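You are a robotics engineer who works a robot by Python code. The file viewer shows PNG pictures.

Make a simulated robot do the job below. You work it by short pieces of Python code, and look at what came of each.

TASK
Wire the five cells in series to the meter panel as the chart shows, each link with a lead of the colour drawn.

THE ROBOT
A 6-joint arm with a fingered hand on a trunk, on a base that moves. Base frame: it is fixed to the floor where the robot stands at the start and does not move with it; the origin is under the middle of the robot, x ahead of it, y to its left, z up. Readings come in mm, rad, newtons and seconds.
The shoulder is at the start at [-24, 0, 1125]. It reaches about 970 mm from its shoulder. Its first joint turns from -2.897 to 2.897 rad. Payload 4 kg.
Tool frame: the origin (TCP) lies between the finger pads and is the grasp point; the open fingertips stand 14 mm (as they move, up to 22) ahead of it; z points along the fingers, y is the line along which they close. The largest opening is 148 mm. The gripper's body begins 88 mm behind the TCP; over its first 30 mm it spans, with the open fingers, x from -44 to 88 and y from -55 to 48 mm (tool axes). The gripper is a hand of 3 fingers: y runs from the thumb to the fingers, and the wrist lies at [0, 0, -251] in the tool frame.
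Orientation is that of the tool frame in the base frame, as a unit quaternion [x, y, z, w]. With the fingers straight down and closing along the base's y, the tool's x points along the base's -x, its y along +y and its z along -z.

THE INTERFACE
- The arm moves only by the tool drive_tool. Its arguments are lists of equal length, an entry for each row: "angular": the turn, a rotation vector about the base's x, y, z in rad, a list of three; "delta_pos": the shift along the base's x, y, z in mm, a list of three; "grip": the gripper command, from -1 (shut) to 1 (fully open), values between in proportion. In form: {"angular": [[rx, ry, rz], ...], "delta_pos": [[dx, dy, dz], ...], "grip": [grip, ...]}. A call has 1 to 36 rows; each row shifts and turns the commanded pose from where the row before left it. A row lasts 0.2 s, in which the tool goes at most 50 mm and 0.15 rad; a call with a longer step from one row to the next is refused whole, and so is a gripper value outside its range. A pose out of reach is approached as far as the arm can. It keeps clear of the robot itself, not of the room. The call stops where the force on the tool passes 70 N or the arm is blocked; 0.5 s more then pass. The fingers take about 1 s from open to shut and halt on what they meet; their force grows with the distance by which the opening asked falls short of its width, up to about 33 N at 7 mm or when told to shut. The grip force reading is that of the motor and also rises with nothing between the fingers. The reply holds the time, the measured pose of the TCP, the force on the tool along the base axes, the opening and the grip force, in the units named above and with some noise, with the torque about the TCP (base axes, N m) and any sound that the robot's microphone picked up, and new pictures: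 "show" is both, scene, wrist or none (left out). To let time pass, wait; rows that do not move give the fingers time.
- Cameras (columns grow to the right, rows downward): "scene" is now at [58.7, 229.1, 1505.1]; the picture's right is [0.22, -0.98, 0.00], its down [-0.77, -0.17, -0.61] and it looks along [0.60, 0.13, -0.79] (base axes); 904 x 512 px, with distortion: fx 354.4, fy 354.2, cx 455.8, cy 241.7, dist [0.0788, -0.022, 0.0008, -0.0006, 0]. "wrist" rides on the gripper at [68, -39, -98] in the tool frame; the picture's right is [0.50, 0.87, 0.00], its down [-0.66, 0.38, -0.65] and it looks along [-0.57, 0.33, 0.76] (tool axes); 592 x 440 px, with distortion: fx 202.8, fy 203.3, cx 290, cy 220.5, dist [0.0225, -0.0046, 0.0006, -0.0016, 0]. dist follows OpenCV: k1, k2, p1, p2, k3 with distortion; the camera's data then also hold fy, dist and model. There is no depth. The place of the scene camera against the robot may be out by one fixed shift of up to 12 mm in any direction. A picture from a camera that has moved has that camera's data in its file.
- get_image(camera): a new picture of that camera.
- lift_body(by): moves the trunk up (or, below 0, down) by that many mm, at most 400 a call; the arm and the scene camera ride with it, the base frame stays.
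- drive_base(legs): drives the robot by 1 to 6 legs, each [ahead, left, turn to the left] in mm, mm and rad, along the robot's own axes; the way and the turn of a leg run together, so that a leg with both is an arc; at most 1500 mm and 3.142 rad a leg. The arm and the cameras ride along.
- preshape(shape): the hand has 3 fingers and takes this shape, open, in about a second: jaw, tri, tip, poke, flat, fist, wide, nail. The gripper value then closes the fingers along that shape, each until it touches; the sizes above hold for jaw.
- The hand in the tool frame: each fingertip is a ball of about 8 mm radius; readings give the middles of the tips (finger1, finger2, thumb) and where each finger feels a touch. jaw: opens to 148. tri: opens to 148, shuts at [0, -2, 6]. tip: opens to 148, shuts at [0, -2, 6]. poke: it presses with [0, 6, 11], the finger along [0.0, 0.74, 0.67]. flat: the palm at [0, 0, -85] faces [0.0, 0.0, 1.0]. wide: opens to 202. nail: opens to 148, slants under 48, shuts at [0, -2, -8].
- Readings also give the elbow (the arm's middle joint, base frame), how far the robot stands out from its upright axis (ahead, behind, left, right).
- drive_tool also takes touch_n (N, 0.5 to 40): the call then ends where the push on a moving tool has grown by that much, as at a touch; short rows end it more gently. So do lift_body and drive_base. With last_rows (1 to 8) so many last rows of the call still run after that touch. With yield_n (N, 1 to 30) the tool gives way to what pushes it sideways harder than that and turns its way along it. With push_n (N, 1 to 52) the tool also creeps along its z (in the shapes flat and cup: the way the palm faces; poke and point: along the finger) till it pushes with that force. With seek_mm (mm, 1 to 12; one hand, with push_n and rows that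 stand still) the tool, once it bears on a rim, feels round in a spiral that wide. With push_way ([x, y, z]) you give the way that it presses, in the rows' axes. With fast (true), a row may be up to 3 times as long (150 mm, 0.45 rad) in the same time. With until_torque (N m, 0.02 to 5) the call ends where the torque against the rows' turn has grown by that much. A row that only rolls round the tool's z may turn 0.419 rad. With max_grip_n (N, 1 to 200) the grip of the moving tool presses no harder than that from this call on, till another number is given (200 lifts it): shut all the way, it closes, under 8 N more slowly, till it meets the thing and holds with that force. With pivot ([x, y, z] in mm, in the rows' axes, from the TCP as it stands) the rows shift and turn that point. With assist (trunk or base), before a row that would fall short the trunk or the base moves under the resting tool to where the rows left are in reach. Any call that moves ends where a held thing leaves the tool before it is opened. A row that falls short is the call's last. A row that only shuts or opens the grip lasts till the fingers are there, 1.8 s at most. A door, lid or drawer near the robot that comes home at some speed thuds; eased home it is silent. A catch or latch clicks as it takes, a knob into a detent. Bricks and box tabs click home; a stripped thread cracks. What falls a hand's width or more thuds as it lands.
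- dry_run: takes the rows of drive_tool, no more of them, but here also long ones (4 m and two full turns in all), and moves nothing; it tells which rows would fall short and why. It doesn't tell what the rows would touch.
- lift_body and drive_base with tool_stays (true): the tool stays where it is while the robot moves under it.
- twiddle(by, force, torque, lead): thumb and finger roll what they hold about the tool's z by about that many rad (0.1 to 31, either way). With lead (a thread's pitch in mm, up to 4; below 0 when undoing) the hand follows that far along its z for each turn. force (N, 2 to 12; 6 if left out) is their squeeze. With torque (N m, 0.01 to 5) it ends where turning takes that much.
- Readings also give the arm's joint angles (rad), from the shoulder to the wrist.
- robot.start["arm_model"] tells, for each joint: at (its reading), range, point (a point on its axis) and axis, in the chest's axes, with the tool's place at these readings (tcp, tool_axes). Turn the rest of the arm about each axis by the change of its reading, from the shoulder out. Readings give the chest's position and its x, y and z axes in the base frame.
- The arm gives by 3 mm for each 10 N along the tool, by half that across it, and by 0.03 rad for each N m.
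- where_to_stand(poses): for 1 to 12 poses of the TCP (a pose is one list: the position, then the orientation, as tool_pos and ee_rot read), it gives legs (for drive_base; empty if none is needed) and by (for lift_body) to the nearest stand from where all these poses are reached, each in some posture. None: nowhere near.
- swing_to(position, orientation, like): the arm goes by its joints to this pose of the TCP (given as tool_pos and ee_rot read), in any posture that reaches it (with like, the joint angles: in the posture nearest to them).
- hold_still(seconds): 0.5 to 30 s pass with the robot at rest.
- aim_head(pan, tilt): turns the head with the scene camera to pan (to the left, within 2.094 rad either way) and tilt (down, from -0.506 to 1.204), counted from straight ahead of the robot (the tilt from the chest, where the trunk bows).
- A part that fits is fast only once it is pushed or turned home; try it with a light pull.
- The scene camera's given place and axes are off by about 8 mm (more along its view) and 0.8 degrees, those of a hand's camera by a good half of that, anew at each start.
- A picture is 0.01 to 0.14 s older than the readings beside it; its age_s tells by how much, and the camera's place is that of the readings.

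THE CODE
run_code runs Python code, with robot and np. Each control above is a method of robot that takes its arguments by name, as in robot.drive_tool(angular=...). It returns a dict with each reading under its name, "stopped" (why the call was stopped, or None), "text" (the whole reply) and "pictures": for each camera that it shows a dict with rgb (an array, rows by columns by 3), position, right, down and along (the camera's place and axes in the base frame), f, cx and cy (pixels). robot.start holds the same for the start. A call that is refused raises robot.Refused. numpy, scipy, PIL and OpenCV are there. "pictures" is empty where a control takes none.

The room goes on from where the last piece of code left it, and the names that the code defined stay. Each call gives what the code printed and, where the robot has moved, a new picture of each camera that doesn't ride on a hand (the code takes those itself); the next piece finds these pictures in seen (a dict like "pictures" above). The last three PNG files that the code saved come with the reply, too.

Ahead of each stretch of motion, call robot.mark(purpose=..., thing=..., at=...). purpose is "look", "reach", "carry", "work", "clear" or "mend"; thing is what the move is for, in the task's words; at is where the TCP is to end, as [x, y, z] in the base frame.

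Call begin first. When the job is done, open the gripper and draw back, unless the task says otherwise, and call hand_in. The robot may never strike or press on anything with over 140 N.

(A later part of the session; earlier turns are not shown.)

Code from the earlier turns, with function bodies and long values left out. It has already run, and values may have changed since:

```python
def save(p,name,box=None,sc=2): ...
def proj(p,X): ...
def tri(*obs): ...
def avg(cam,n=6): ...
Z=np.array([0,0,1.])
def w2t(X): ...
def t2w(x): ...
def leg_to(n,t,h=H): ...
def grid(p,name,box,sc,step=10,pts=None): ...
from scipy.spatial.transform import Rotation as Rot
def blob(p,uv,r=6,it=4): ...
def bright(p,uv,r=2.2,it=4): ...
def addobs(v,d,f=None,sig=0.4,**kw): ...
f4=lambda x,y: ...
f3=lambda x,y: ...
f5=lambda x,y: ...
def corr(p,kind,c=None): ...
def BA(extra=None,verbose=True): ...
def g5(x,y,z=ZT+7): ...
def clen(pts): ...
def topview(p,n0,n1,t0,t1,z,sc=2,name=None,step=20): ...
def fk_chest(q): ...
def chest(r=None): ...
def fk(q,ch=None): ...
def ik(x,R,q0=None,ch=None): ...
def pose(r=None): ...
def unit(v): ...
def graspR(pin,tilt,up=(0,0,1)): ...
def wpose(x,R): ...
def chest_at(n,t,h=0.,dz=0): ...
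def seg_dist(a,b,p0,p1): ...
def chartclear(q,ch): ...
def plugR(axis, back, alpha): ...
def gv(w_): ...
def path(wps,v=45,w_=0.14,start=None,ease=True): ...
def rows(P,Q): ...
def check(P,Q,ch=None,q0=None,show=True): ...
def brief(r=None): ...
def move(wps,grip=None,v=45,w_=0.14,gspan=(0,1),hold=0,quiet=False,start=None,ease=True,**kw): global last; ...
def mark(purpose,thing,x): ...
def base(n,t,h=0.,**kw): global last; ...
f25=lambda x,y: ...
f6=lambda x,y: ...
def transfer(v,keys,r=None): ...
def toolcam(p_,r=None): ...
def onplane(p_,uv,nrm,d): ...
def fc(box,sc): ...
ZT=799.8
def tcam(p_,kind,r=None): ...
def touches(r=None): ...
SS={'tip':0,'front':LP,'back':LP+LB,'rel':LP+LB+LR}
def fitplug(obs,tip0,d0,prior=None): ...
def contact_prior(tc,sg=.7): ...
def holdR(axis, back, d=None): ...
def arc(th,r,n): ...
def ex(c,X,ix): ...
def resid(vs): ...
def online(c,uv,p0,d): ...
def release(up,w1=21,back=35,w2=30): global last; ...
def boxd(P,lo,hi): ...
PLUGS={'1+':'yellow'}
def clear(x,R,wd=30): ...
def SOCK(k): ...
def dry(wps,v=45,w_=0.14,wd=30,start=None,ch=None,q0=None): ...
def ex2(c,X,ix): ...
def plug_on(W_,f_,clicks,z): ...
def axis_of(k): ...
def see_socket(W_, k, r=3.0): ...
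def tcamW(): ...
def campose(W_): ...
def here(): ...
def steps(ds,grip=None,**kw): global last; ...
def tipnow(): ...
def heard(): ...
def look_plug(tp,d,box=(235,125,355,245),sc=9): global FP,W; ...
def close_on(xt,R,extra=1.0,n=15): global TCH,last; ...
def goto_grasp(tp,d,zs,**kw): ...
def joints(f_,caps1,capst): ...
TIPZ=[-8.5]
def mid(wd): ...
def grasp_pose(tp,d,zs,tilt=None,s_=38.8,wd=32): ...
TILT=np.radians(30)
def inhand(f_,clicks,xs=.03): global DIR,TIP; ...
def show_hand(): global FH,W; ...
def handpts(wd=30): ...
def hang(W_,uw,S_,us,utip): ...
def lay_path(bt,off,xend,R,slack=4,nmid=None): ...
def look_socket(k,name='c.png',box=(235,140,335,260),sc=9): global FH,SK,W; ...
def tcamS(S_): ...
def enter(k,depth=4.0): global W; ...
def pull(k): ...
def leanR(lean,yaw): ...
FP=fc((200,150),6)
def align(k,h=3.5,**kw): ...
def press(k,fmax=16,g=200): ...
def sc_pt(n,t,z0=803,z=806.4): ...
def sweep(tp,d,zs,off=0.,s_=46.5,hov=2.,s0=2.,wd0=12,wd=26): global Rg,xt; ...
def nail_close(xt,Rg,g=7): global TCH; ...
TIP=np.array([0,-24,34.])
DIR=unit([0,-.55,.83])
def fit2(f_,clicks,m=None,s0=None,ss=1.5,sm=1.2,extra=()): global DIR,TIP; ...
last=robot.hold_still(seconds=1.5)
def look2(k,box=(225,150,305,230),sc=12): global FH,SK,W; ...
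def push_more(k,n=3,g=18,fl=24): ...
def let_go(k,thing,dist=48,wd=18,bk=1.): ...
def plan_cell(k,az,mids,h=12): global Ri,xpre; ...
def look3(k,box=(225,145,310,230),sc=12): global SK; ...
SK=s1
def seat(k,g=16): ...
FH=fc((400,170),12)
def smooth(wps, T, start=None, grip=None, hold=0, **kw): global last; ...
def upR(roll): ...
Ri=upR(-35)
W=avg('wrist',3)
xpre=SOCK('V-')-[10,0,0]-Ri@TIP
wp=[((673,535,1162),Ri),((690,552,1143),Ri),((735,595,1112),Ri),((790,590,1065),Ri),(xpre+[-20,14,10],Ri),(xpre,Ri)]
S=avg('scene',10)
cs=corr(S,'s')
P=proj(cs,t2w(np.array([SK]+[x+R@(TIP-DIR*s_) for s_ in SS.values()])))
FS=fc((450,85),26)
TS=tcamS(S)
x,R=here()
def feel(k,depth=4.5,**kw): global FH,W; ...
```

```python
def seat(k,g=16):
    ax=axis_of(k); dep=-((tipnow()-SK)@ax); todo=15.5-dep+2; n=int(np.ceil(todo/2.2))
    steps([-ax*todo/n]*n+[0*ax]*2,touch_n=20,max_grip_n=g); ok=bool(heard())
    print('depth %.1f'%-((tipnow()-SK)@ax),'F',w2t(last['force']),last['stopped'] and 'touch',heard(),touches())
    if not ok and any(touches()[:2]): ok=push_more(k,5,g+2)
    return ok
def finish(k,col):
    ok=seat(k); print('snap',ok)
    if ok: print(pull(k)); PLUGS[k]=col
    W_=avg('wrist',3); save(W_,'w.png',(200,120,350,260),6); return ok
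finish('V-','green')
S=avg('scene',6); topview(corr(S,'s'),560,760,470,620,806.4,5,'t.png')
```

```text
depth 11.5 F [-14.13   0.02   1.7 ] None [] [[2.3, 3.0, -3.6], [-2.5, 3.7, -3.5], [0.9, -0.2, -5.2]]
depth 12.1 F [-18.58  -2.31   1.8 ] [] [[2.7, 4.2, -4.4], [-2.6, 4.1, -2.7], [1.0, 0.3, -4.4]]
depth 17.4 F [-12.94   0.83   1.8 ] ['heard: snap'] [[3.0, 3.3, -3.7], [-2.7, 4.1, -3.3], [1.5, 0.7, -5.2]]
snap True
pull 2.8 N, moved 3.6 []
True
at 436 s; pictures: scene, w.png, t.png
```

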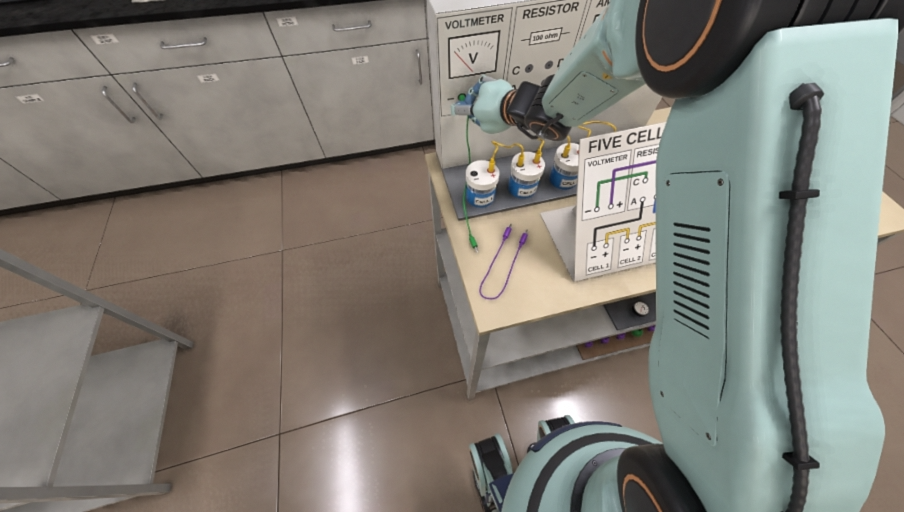

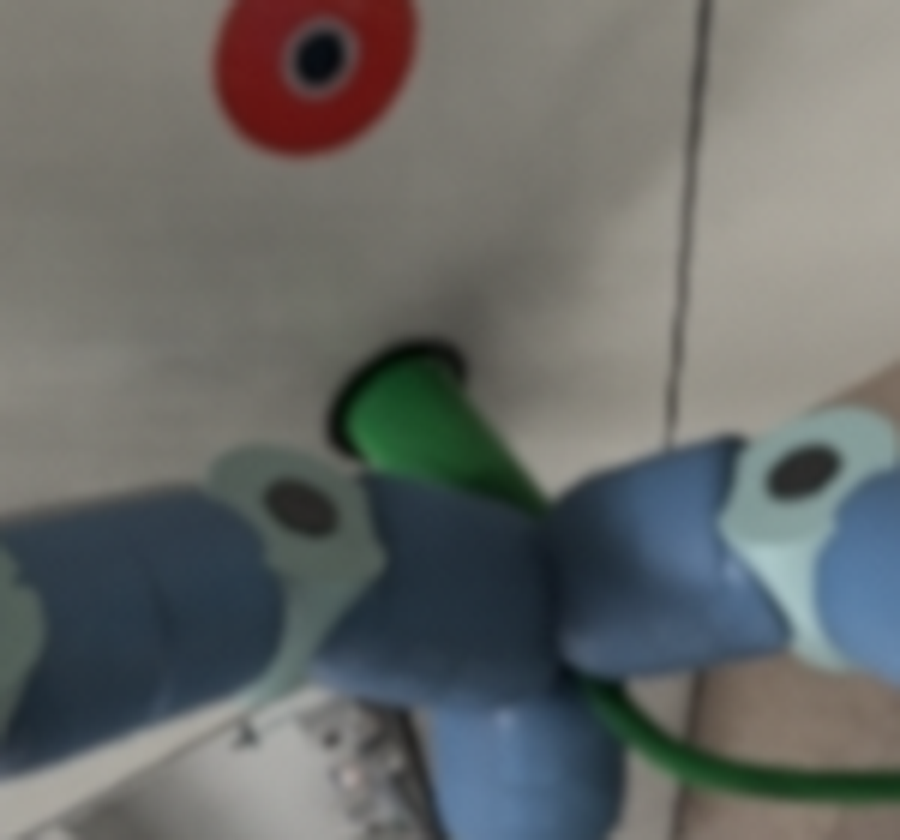

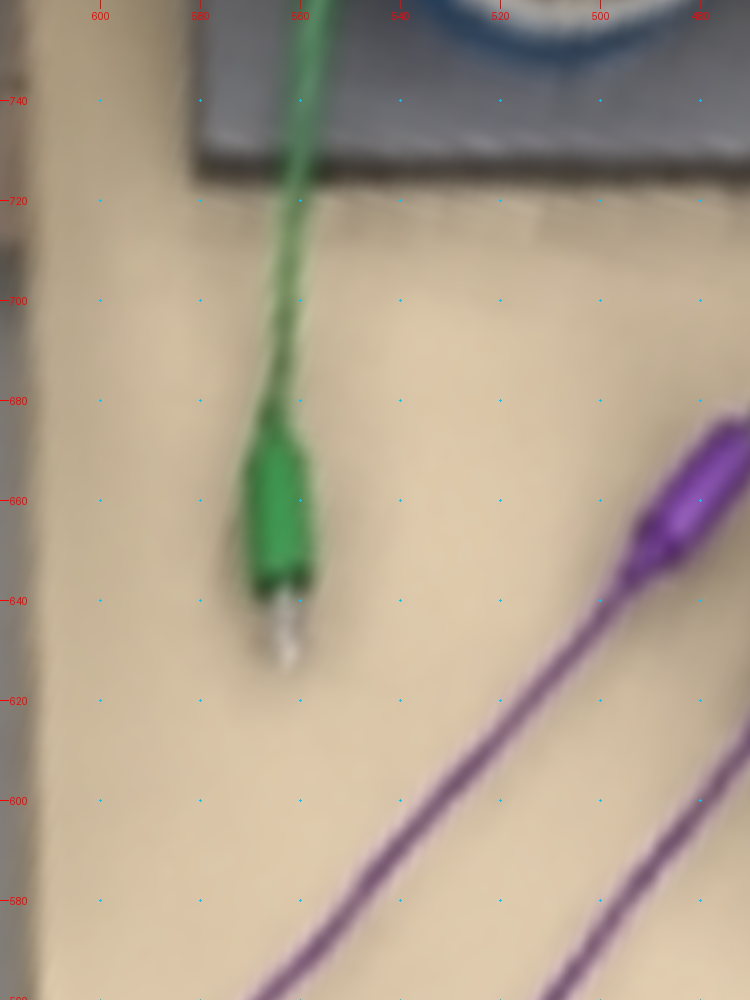

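```python
d=unit([-1,-.07,0]); tp=np.array([626,562.3,806.4]); xt,Rg=grasp_pose(tp,d,ZT+.5,s_=45.5,wd=26); print(xt,clear(xt,Rg,26))
Hp=handpts(26); P=xt+Hp[:,:3]@Rg.T; print(np.round(np.c_[P,Hp[:,3],np.hypot(P[:,0]-775,P[:,1]-511)-38-Hp[:,3]]))
w0=let_go('V-','green lead in voltmeter minus',50,wd=22,bk=1.)
wp=w0+[((745,545,1030),leanR(-18,170)),((680,565,950),leanR(5,-110)),(xt+[-12,0,50],Rg),(xt+[0,0,10],Rg)]
o=dry(wp,wd=26)
```

```text
[658.08 564.55 806.69] {'panel': (61, 20), 'chart': (182, 12), 'table': (1, 0), 'lids': (-3, 9), 'plugs': (34, 20)}
[[ 670.  584.  809.    8.   81.]
 [ 682.  602.  811.   10.   83.]
 [ 702.  619.  830.   11.   81.]
 [ 715.  601.  871.   12.   59.]
 [ 724.  606.  883.   16.   54.]
 [ 673.  547.  809.    8.   62.]
 [ 686.  531.  811.   10.   43.]
 [ 709.  517.  830.   11.   17.]
 [ 719.  536.  871.   12.   11.]
 [ 729.  533.  883.   16.   -3.]
 [ 644.  564.  825.    8.   94.]
 [ 631.  563.  841.   10.  106.]
 [ 629.  563.  874.   11.  106.]
 [ 668.  565.  899.   12.   70.]
 [ 672.  565.  914.   16.   63.]
 [ 669.  641.  922.   23.  107.]
 [ 694.  622.  940.   10.   90.]
 [ 713.  568.  902.   42.    5.]
 [ 733.  570.  937.   38.   -4.]
 [ 753.  571.  971.   38.  -12.]
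 [ 783.  573. 1024.   46.  -21.]]
rows 32 ikerr 0.0 maxdq 0.25 chart fore/hand 95 92 q min [-0.09, 0.35, 1.21, -0.01, 0.46, 0.02] max [0.19, 1.01, 1.96, 2.17, 1.32, 2.32] end [-0.09, 1.01, 1.21, -0.0, 1.32, 0.02]
{'panel': (10, 11, 0), 'chart': (49, 20, 0), 'table': (11, 0, 32), 'lids': (-3, 9, 32), 'plugs': (5, 10, 0)}
every row is in reach
at 437 s; pictures: scene
```

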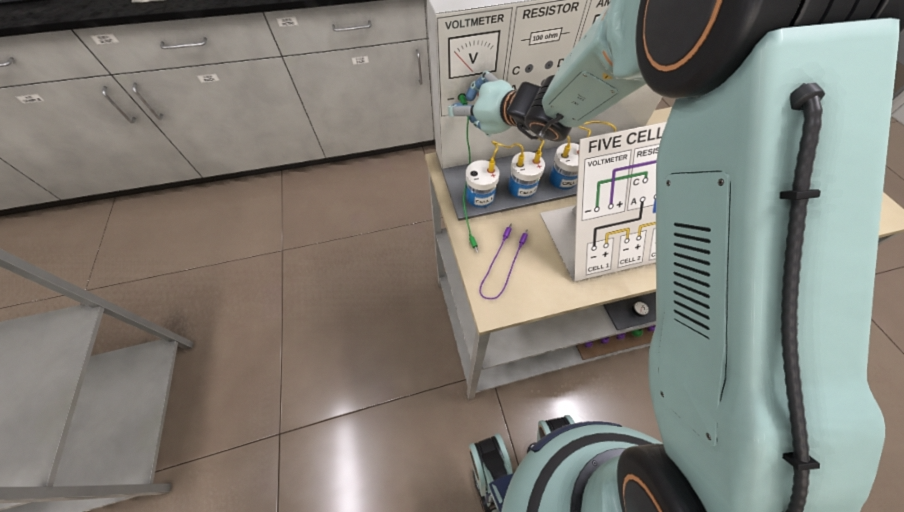

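```python
def grasp2(tp,d,zs,s_=45.5,wd=26,tilt=None,yaw=0.,roll=0.):
    # slanted grip, turned by yaw about the vertical and rolled about the plug (degrees)
    tilt=TILT if tilt is None else np.radians(tilt); d2=Rot.from_rotvec([0,0,np.radians(yaw)]).apply(d); R=Rot.from_rotvec(d2*np.radians(roll)).as_matrix()@graspR(d2,tilt)
    x=tp-s_*d-R@mid(wd); Rt=wd/2+8; low=min((R@np.array([sg*Rt*.866,Rt/2,TIPZ[0]]))[2] for sg in (1,-1)); x[2]=zs+8.5-low; return x,R
for rl in (-5,5):
    xt,Rg=grasp2(tp,d,ZT+.5,tilt=28,yaw=5,roll=rl); print(rl,xt,Rg[:,2],clear(xt,Rg,26))
```

```text
-5 [658.26 563.62 807.82] [-0.48  0.   -0.88] {'panel': (66, 20), 'chart': (172, 20), 'table': (0, 6), 'lids': (-4, 9), 'plugs': (36, 20)}
5 [658.33 563.18 807.82] [-0.45 -0.15 -0.88] {'panel': (74, 20), 'chart': (183, 12), 'table': (0, 1), 'lids': (4, 9), 'plugs': (50, 9)}
at 437 s; pictures: none, as the robot has not moved
```

```python
GP=dict(tilt=27,yaw=7,roll=6); xt,Rg=grasp2(tp,d,ZT+.5,**GP); print(clear(xt,Rg,26))
wp=w0+[((745,548,1030),leanR(-18,170)),((680,570,950),leanR(3,-110)),(xt+[-14,2,55],Rg),(xt+[-1,0,10],Rg)]
P,Q=path(wp,w_=.149); print({k:min(clear(x_,R_,26)[k][0] for x_,R_ in zip(P[4:],Q.as_matrix()[4:])) for k in ('lids','plugs','chart','panel')})
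mark('reach','green lead, second plug',xt)
move(wp,grip=gv(26),w_=.149,hold=1)
look_plug(tp,d,(225,125,345,245))
```

```text
{'panel': (81, 20), 'chart': (182, 12), 'table': (0, 1), 'lids': (6, 9), 'plugs': (52, 9)}
{'lids': 7, 'plugs': 53, 'chart': 72, 'panel': 73}
t=444.0 x [659.91 563.8  817.3 ] z [-0.423, -0.179, -0.888] y [0.886, 0.123, -0.447] F [-0.36 -0.02  0.3 ] w 25.4 gf 0.0 tips [[18.1, 10.5, -8.2], [-17.9, 9.7, -8.1], [0.2, -20.2, -8.1]] stop None
  | joints allow a turn about the tool's z of: [2.967, -2.967]
  | stops so far: 1
pred {'tip': [329.0, 400.0], 'front': [485.0, 554.0], 'back': [747.0, 815.0], 'rel': [846.0, 913.0]}
at 444 s; pictures: scene, c.png
```

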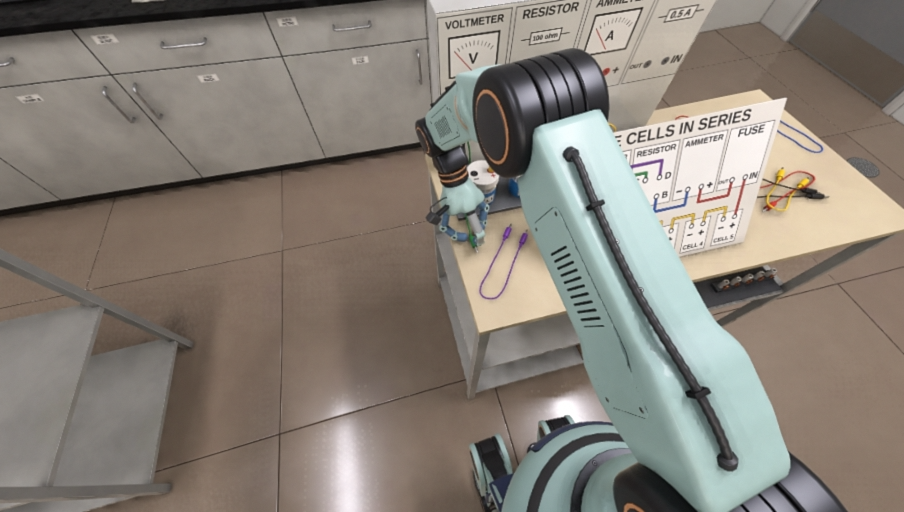

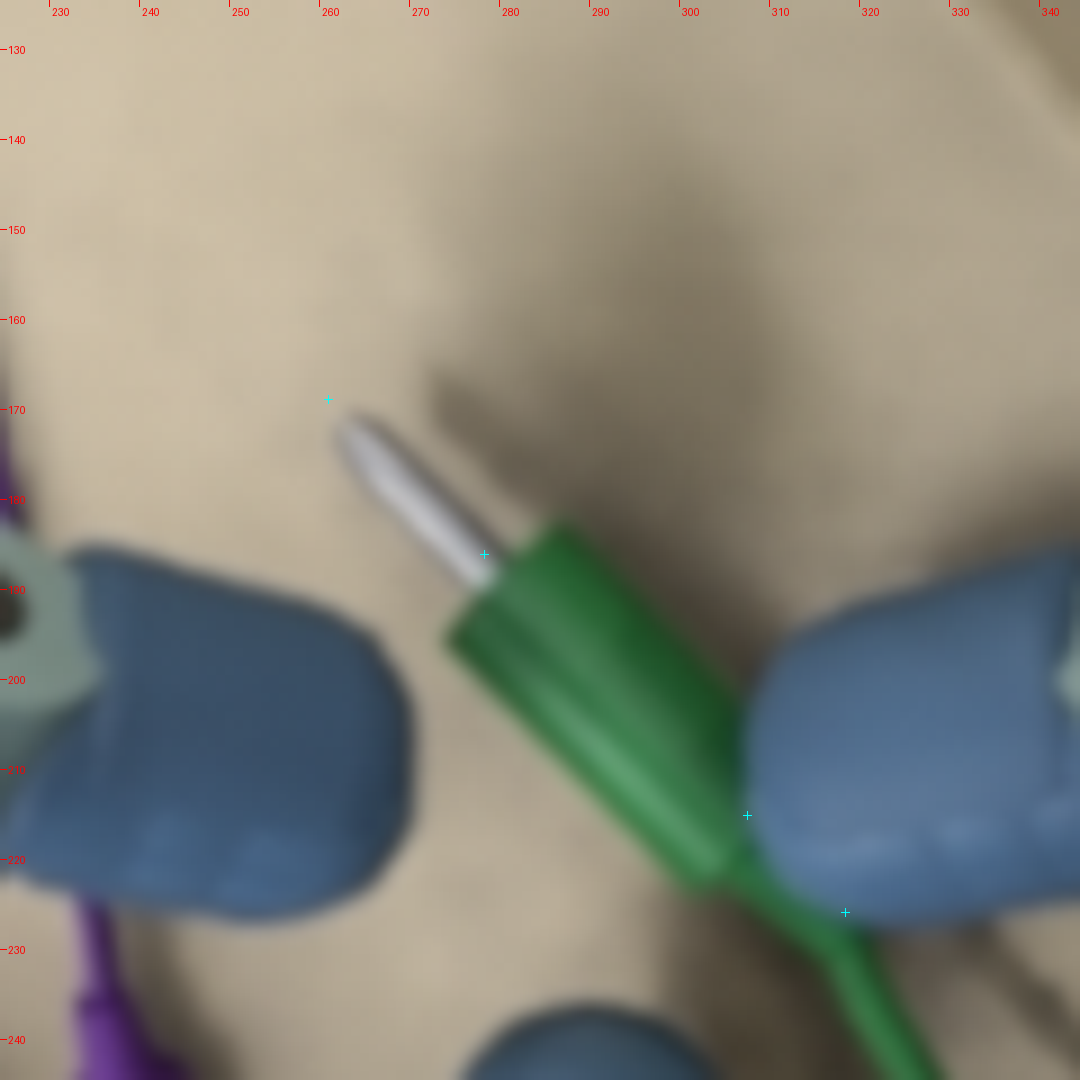

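```python
tp,d=plug_on(W,FP,{'tip':(346,418),'front':(503,578),'back':(760,832),'rel':(855,933)},ZT+.5)
xt,_=grasp2(tp,d,ZT+.5,**GP); print(xt-here()[0])
nail_close(xt,Rg)
mark('carry','green lead, second plug to resistor C',SOCK('C')-[50,0,0])
steps([np.array([-3,0,6.]),np.array([-6,0,12.]),np.array([-7,0,16.]),0*Z],max_grip_n=9); brief()
show_hand()
```

```text
plug tip [627.73 562.54 806.7 ] dir [-1.   -0.06 -0.  ] scale 0.99
[  0.38  -0.05 -10.23]
down [-1.61  0.24  0.24] [-1.41 -0.2   1.9 ] [[37.1, 24.6, -6.9], None, None]
closed [[12.0, 5.5, -9.9], [-11.8, 6.0, -9.4], [-0.8, -13.6, -11.3]] [[5.5, 6.3, -2.8], [-5.2, 6.6, -3.1], [1.5, -7.0, -3.4]] 6.8 [-0.6   0.95  4.9 ]
t=452.2 x [656.39 562.42 819.  ] z [-0.42, -0.177, -0.89] y [0.887, 0.125, -0.444] F [0.14 0.03 0.  ] w 7.9 gf 9.1 tips [[9.8, 4.0, -9.3], [-9.7, 2.3, -8.9], [0.2, -8.0, -11.9]] stop stopped in row 4: the held thing left the tool; the commanded pose is now the measured one
  | touch: [[3.2, 4.8, -2.3], [-3.5, 3.1, -3.0], -]
  | joints allow a turn about the tool's z of: [2.967, -2.967]
  | stops so far: 1
  | stopped in row 4: the held thing left the tool; the commanded pose is now the measured one
at 452 s; pictures: scene, c.png
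```

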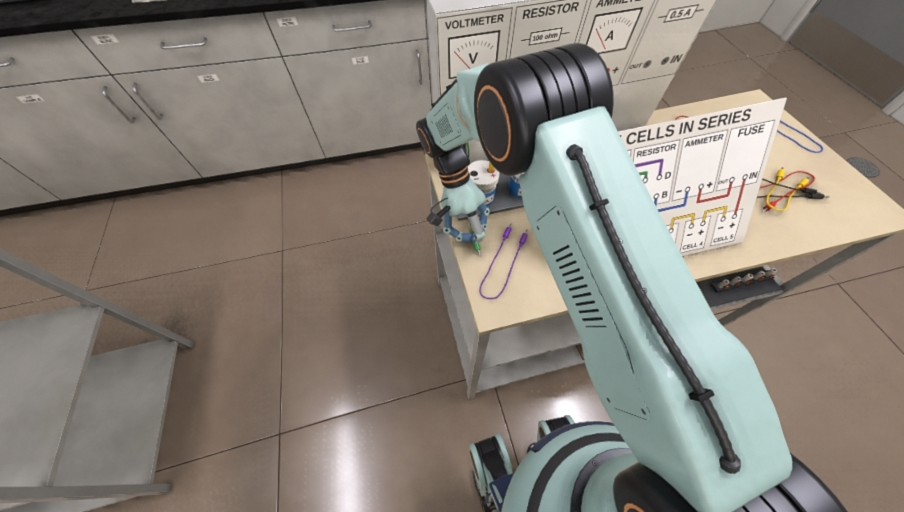

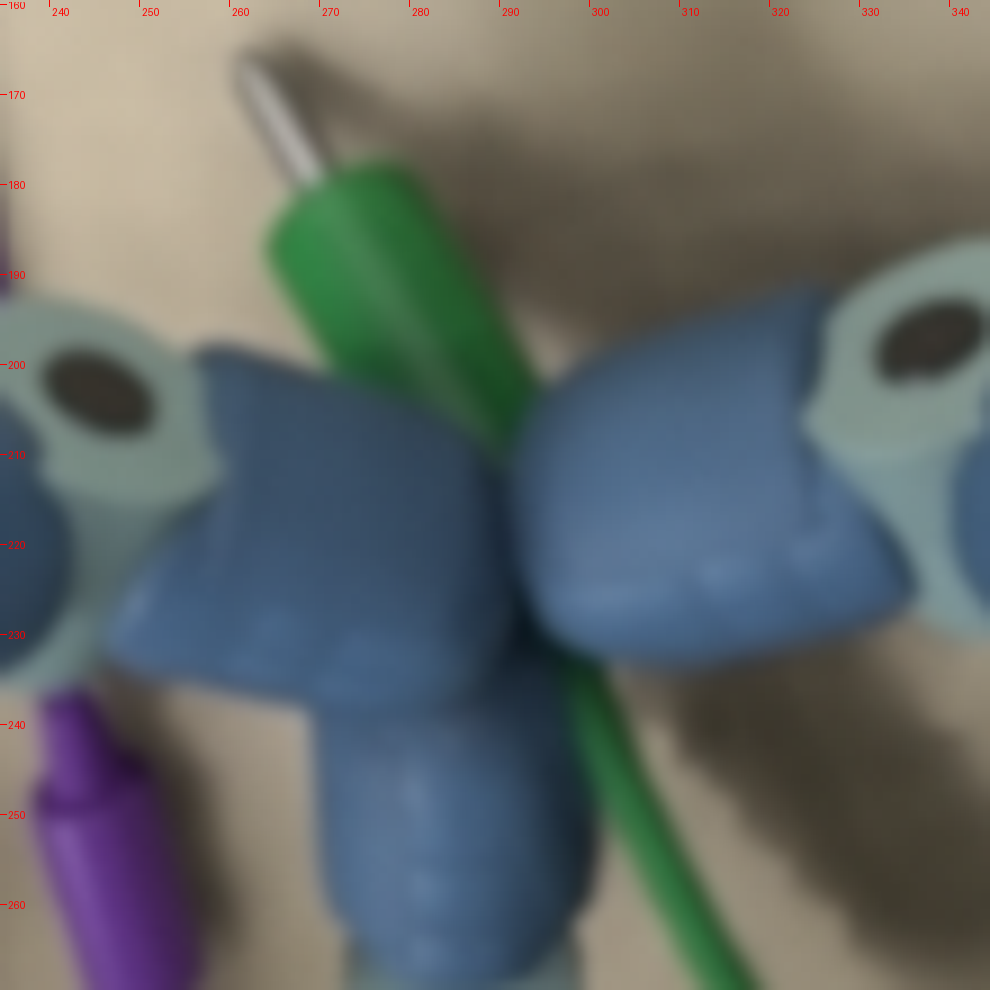

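```python
steps([np.array([-3,0,8.]),np.array([-5,0,14.]),np.array([-5,0,14.]),0*Z]); brief()
show_hand(); S=avg('scene',5); grid(S,'s.png',(450,215,500,265),18,5); FS=fc((450,215),18)
```

```text
t=453.8 x [641.07 562.81 855.6 ] z [-0.42, -0.177, -0.89] y [0.887, 0.125, -0.444] F [0.19 0.12 0.1 ] w 4.9 gf 8.5 tips [[10.5, 4.0, -8.4], [-10.3, 2.3, -10.2], [-0.3, -7.7, -11.1]] stop None
  | touch: [[3.7, 5.1, -2.6], [-2.6, 1.8, -4.2], -]
  | joints allow a turn about the tool's z of: [2.793, -2.967]
  | stops so far: 1
at 454 s; pictures: scene, c.png, s.png
```

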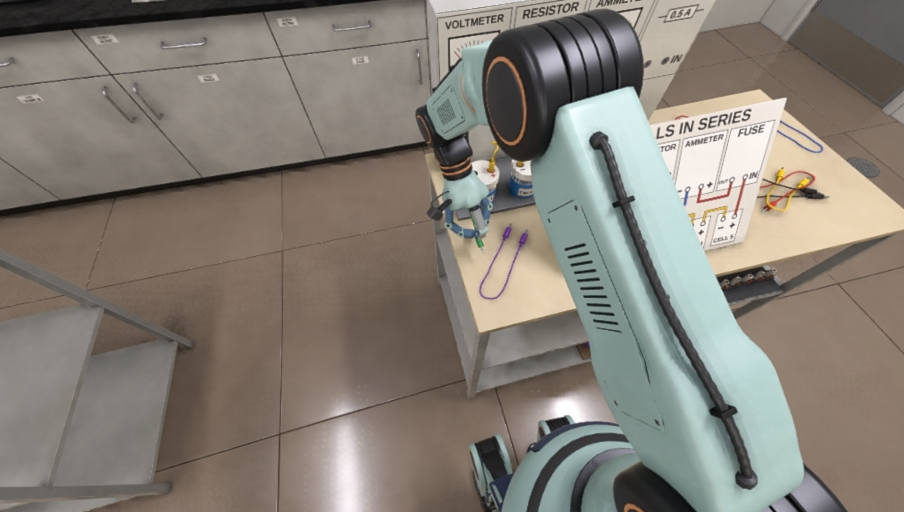

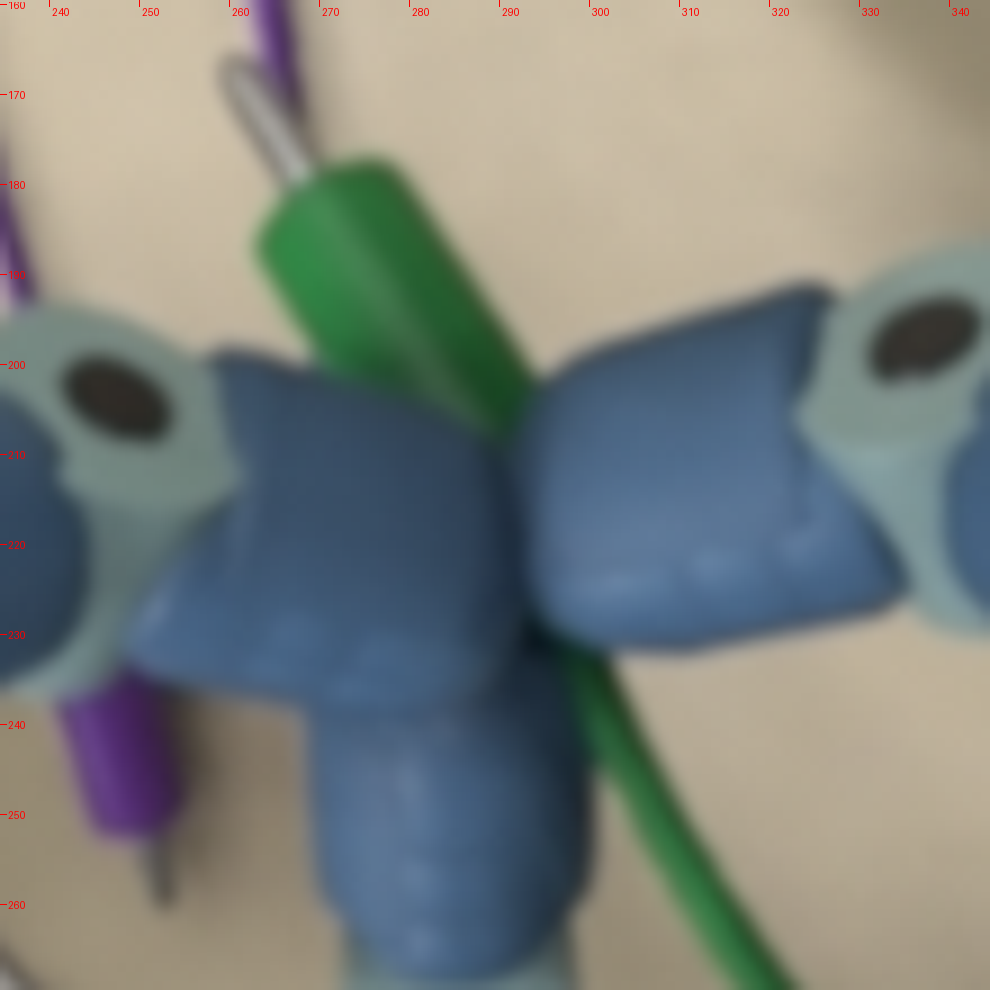

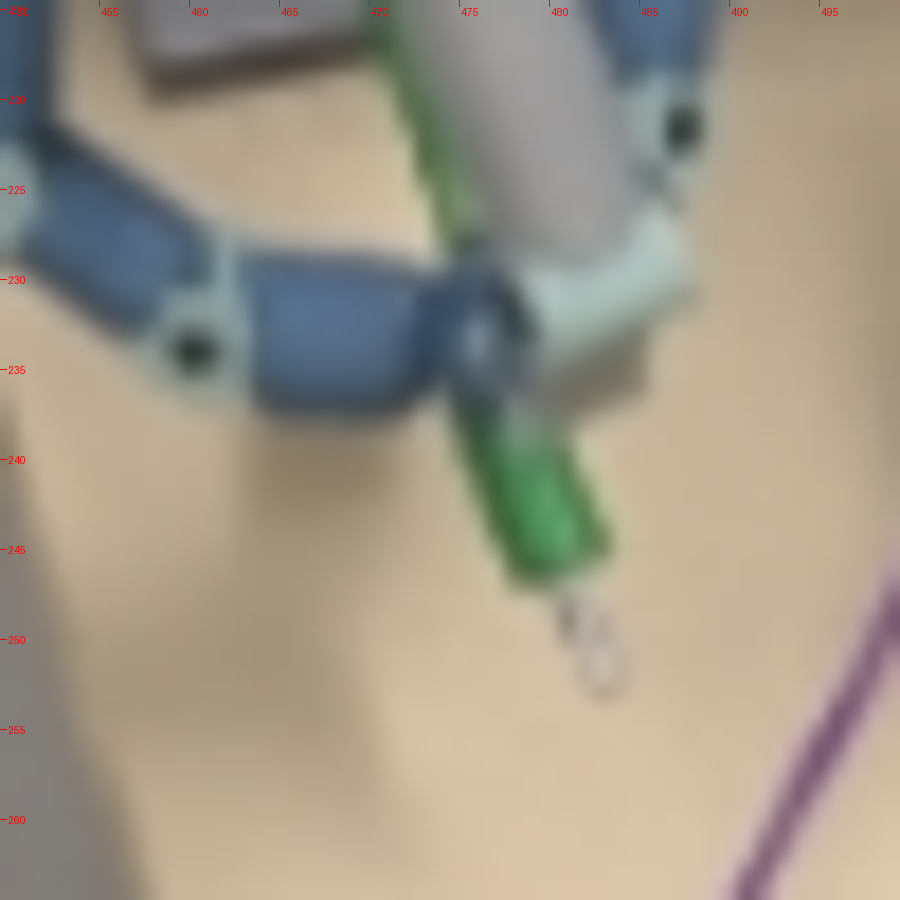

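```python
TS=tcamS(S); fit2(FH,{'tip':(228,58),'front':(330,212)},s0=47.5,ss=1.2,extra=[(TS,'front',FS(563,568),.6),(TS,'tip',FS(607,700),.8)])
x,R=here(); Ri=upR(-35); xpre=SOCK('C')-[10,0,0]-Ri@TIP
Ra=Rot.from_rotvec([0,0,-np.radians(60)]).as_matrix()@R; Rb=Rot.from_rotvec([0,0,-np.radians(125)]).as_matrix()@R
wp=[(x+[-8,3,60],Rot.from_rotvec([0,0,-np.radians(12)]).as_matrix()@R),((660,570,1040),Ra),((725,510,1170),Rb),((795,405,1125),upR(-38)),(xpre+[-14,0,8],Ri),(xpre,Ri)]
o=dry(wp,wd=6); print([round(np.linalg.norm(np.array(a[0])-[850,530,1014])) for a in wp],clear(xpre+[26,0,0],Ri,5))
```

```text
tip [  5.02 -25.76  32.5 ] dir [0.1, -0.633, 0.768] alpha 39.9 res [ 0.2  0.1 -0.6  0.2 -0.4  1.2 -0.2  0.2 -0.   0.1  0.2  0.2 -0.8] sd [0.63 0.36 1.04]
s 46.5
rows 29 ikerr 0.0 maxdq 0.14 chart fore/hand 129 94 q min [-0.15, 0.32, 1.27, -0.14, 0.76, 0.06] max [0.47, 0.85, 1.77, 1.59, 1.51, 1.79] end [0.44, 0.55, 1.66, 1.59, 0.76, 1.61]
{'panel': (36, 11, 29), 'chart': (57, 18, 28), 'table': (51, 1, 0), 'lids': (37, 7, 0), 'plugs': (65, 9, 0)}
every row is in reach
[242, 196, 201, 176, 155, 151] {'panel': (10, 11), 'chart': (73, 19), 'table': (229, 2), 'lids': (131, 2), 'plugs': (102, 2)}
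at 454 s; pictures: scene
```

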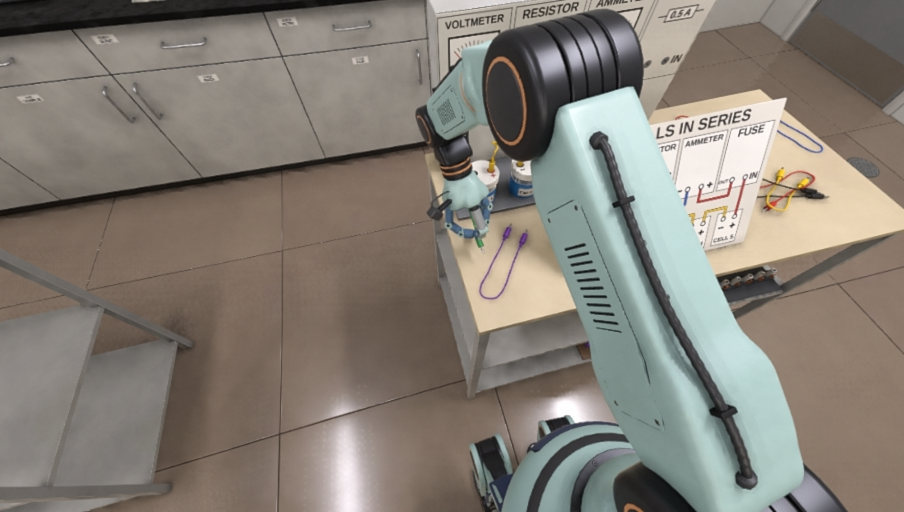

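```python
move(wp,hold=1)
S=avg('scene',6); save(S,'s.png',(430,20,630,220),4.5)
look3('C')
```

```text
t=460.2 x [ 840.03  383.05 1053.8 ] z [0.768, 0.368, -0.523] y [-0.632, 0.305, -0.713] F [-1.05 -0.18  0.4 ] w 4.9 gf 8.9 tips [[10.5, 4.0, -8.4], [-8.7, 1.8, -10.1], [-0.3, -7.7, -11.1]] stop None
  | touch: [[4.7, 3.1, -1.7], [-2.9, 2.0, -3.7], -]
  | joints allow a turn about the tool's z of: [1.396, -4.538]
  | stops so far: 1
socket [ 889.62  387.08 1054.48] off [ 0.   1.8 -0.1] [[4.7, 3.1, -1.7], [-2.9, 2.0, -3.7], None]
pred [[425.0, 258.0], [554.0, 464.0], [798.0, 854.0], [899.0, 1015.0]] sock [[346.0, 219.0]] tip-SK [-8.18 -4.89 -0.83]
at 460 s; pictures: scene, s.png, c.png
```

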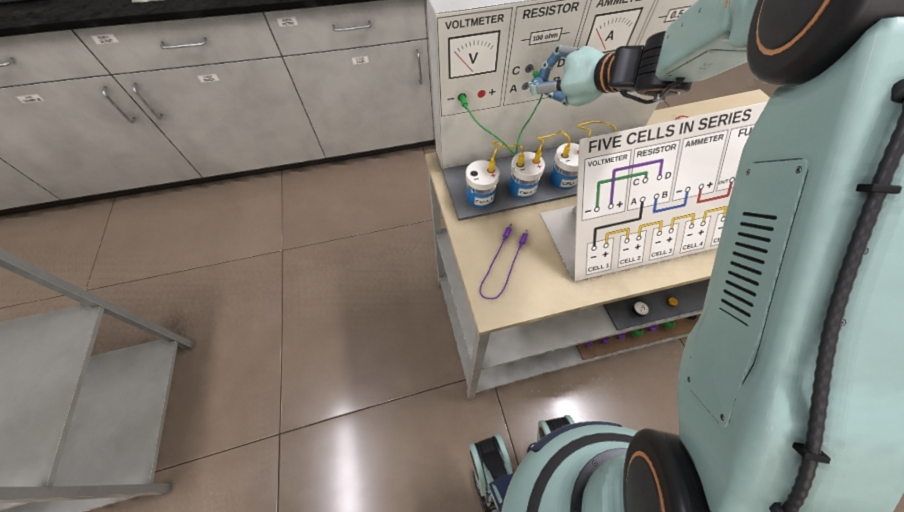

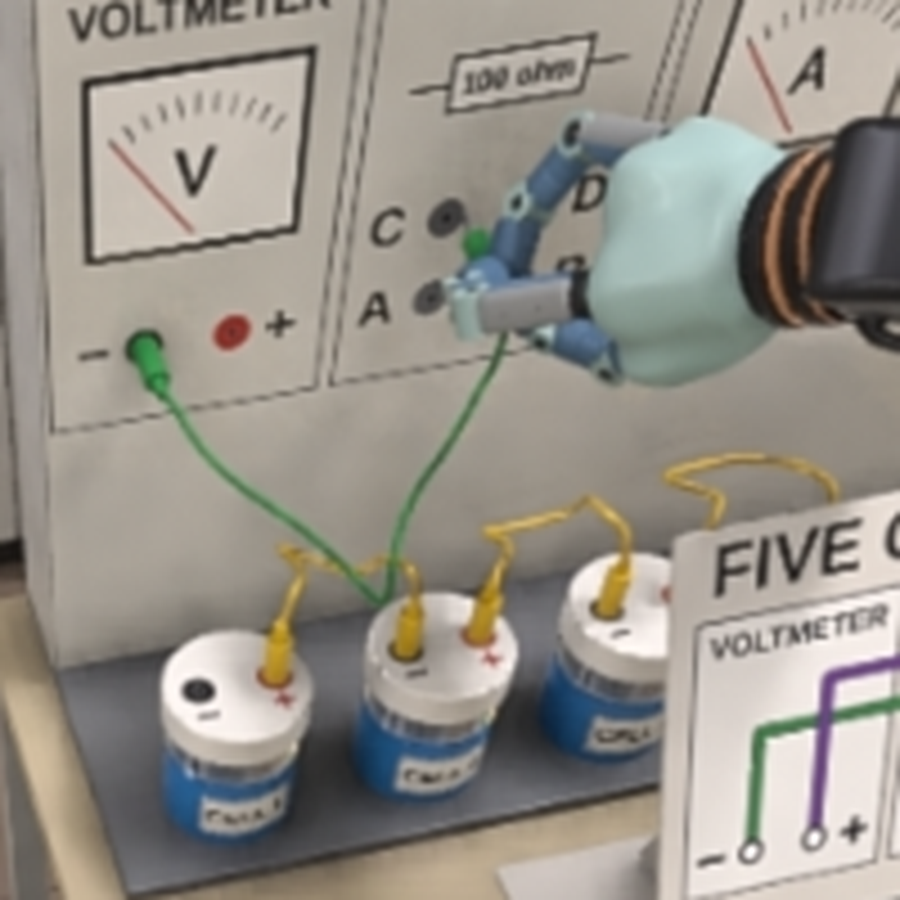

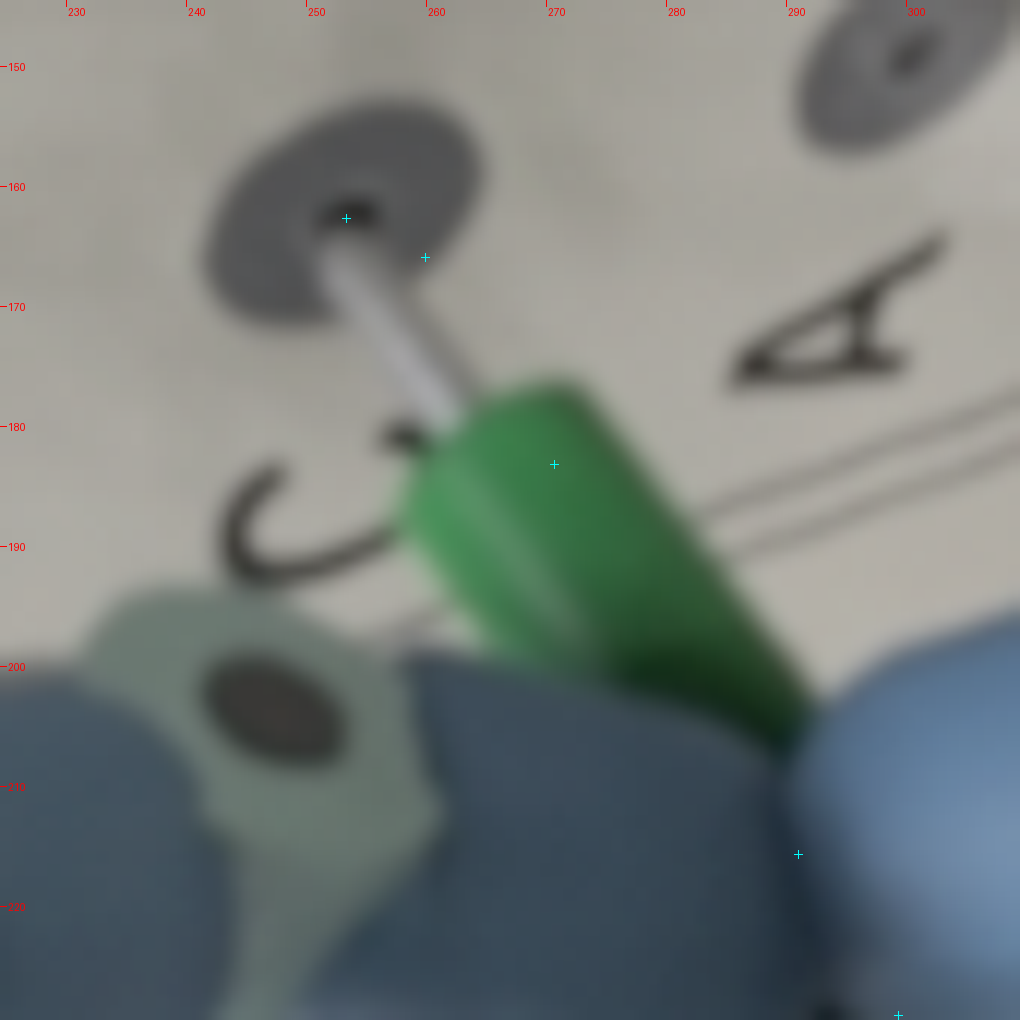

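```python
fit2(FH,{'tip':(335,240),'front':(495,455)},s0=47,ss=1.); x,R=here(); print(x+R@TIP-SK,R@DIR)
def look_s(sc=26,r=17):
    global S,FS,TS
    x,R=here(); S=avg('scene',10); cs=corr(S,'s'); P=proj(cs,t2w(np.array([SK]+[x+R@(TIP-DIR*s_) for s_ in SS.values()]))); u,v=np.round(P[1]).astype(int); box=(u-r,v-r,u+r,v+r)
    grid(S,'s.png',box,sc,5,P); print('scene: socket,tip,front',np.round((P[:3]+.5-box[:2])*sc).tolist()); FS=fc(box[:2],sc); TS=tcamS(S)
look_s()
```

```text
tip [  4.96 -30.68  29.55] dir [0.098, -0.718, 0.689] alpha 46.4 res [ 0.2  0.1 -0.4 -0.4 -0.  -0.   0.1  0.2 -0.5] sd [0.84 0.35 1.45]
s 46.5
[-7.35 -7.43  4.25] [ 0.99 -0.05  0.11]
scene: socket,tip,front [[326.0, 459.0], [457.0, 445.0], [514.0, 579.0]]
at 460 s; pictures: s.png
```

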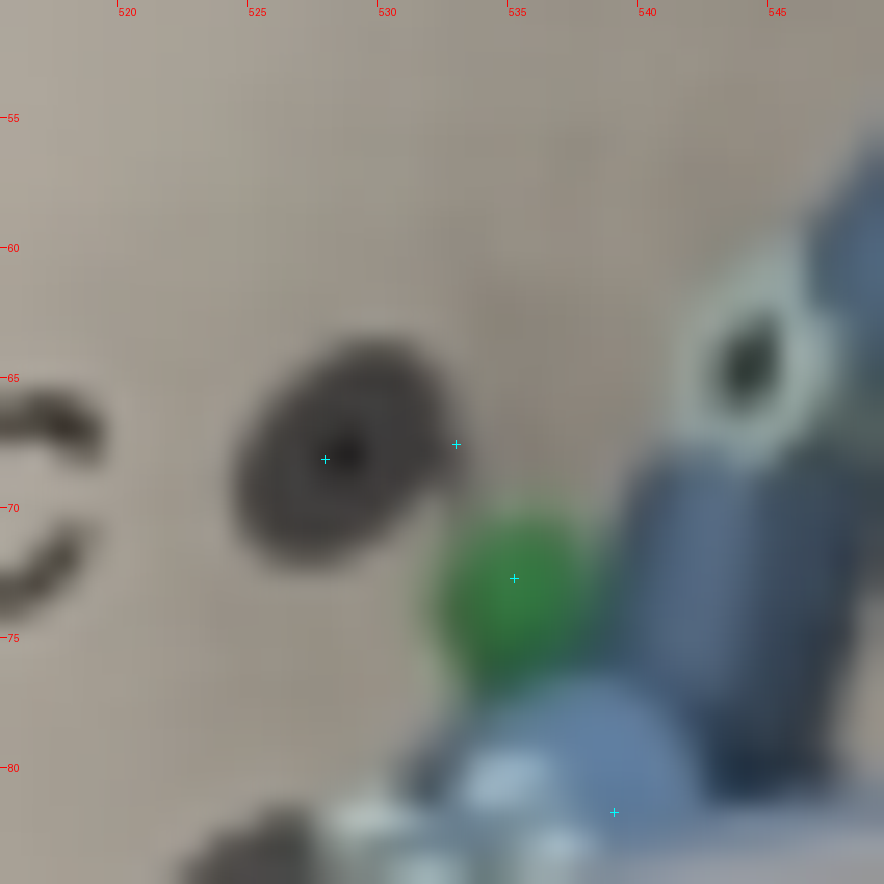

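```python
fit2(FH,{'tip':(335,240),'front':(495,455)},s0=47,ss=1.2,extra=[(TS,'front',FS(495,591),.45)]); x,R=here(); print(x+R@TIP-SK,R@DIR)
mark('work','green plug into resistor C',SK+[15,0,0]-R@TIP)
align('C',4.); x,R=here(); print(clear(x+[20,0,0],R,5))
look3('C')
```

```text
tip [  4.39 -30.47  30.59] dir [0.089, -0.713, 0.695] alpha 46.0 res [ 0.5  0.4 -0.4 -0.6  0.5 -0.9 -0.  -0.2  0.5  0.5  0. ] sd [0.58 0.31 0.93]
s 47.1
[-6.74 -6.48  3.83] [ 0.99 -0.04  0.1 ]
tilt 6.4
{'panel': (9, 11), 'chart': (91, 19), 'table': (233, 2), 'lids': (135, 2), 'plugs': (105, 2)}
socket [ 889.62  385.88 1053.98] off [ 0.   0.6 -0.6] [[4.4, 2.6, -2.1], [-3.4, 2.4, -4.6], None]
pred [[338.0, 243.0], [491.0, 450.0], [774.0, 832.0], [888.0, 987.0]] sock [[293.0, 151.0]] tip-SK [-4.86  2.26  0.04]
at 461 s; pictures: scene, c.png
```

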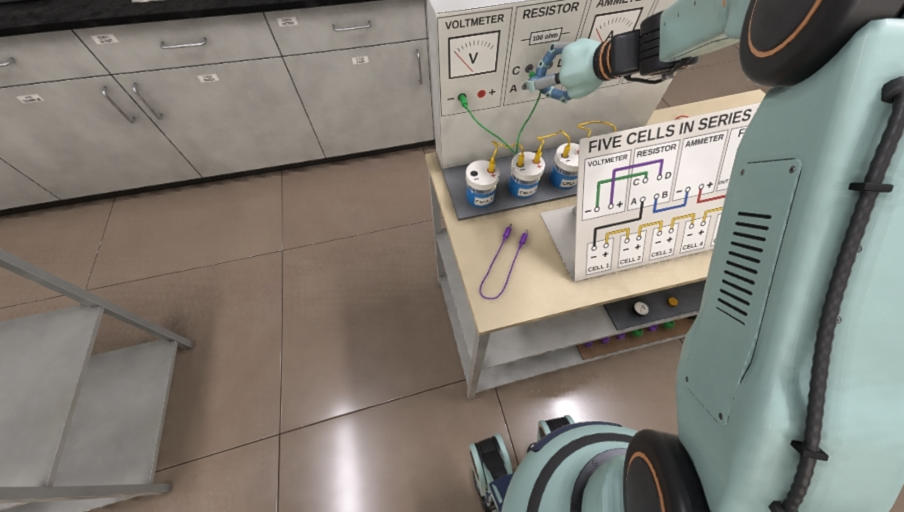

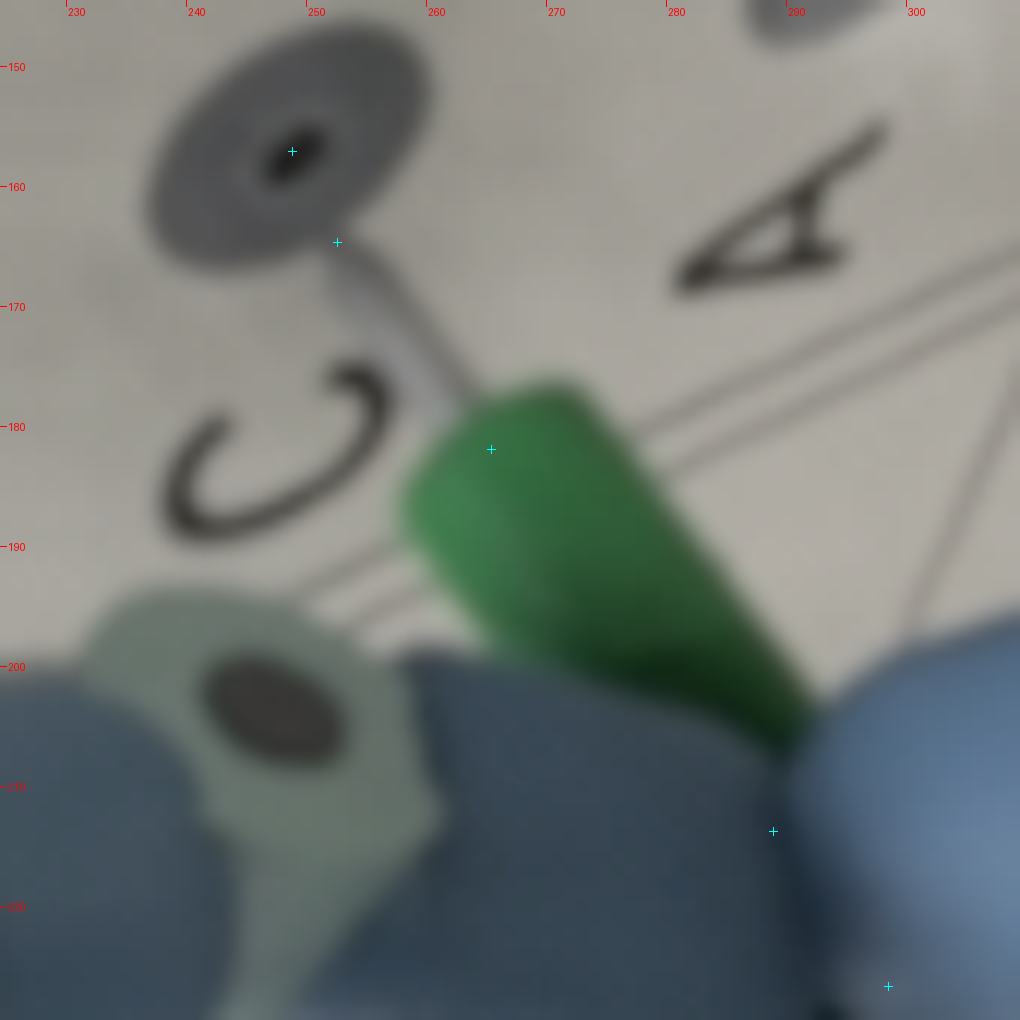

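```python
feel('C')
```

```text
lat [ 0.   -2.26 -0.04] h 4.9
tip-socket [4.09 0.68 2.17] F [-0.53  0.09 -0.2 ] None [[4.1, 3.7, -2.4], [-2.9, 2.5, -4.0], [-0.9, -1.1, -5.4]]
at 463 s; pictures: scene, c.png
```

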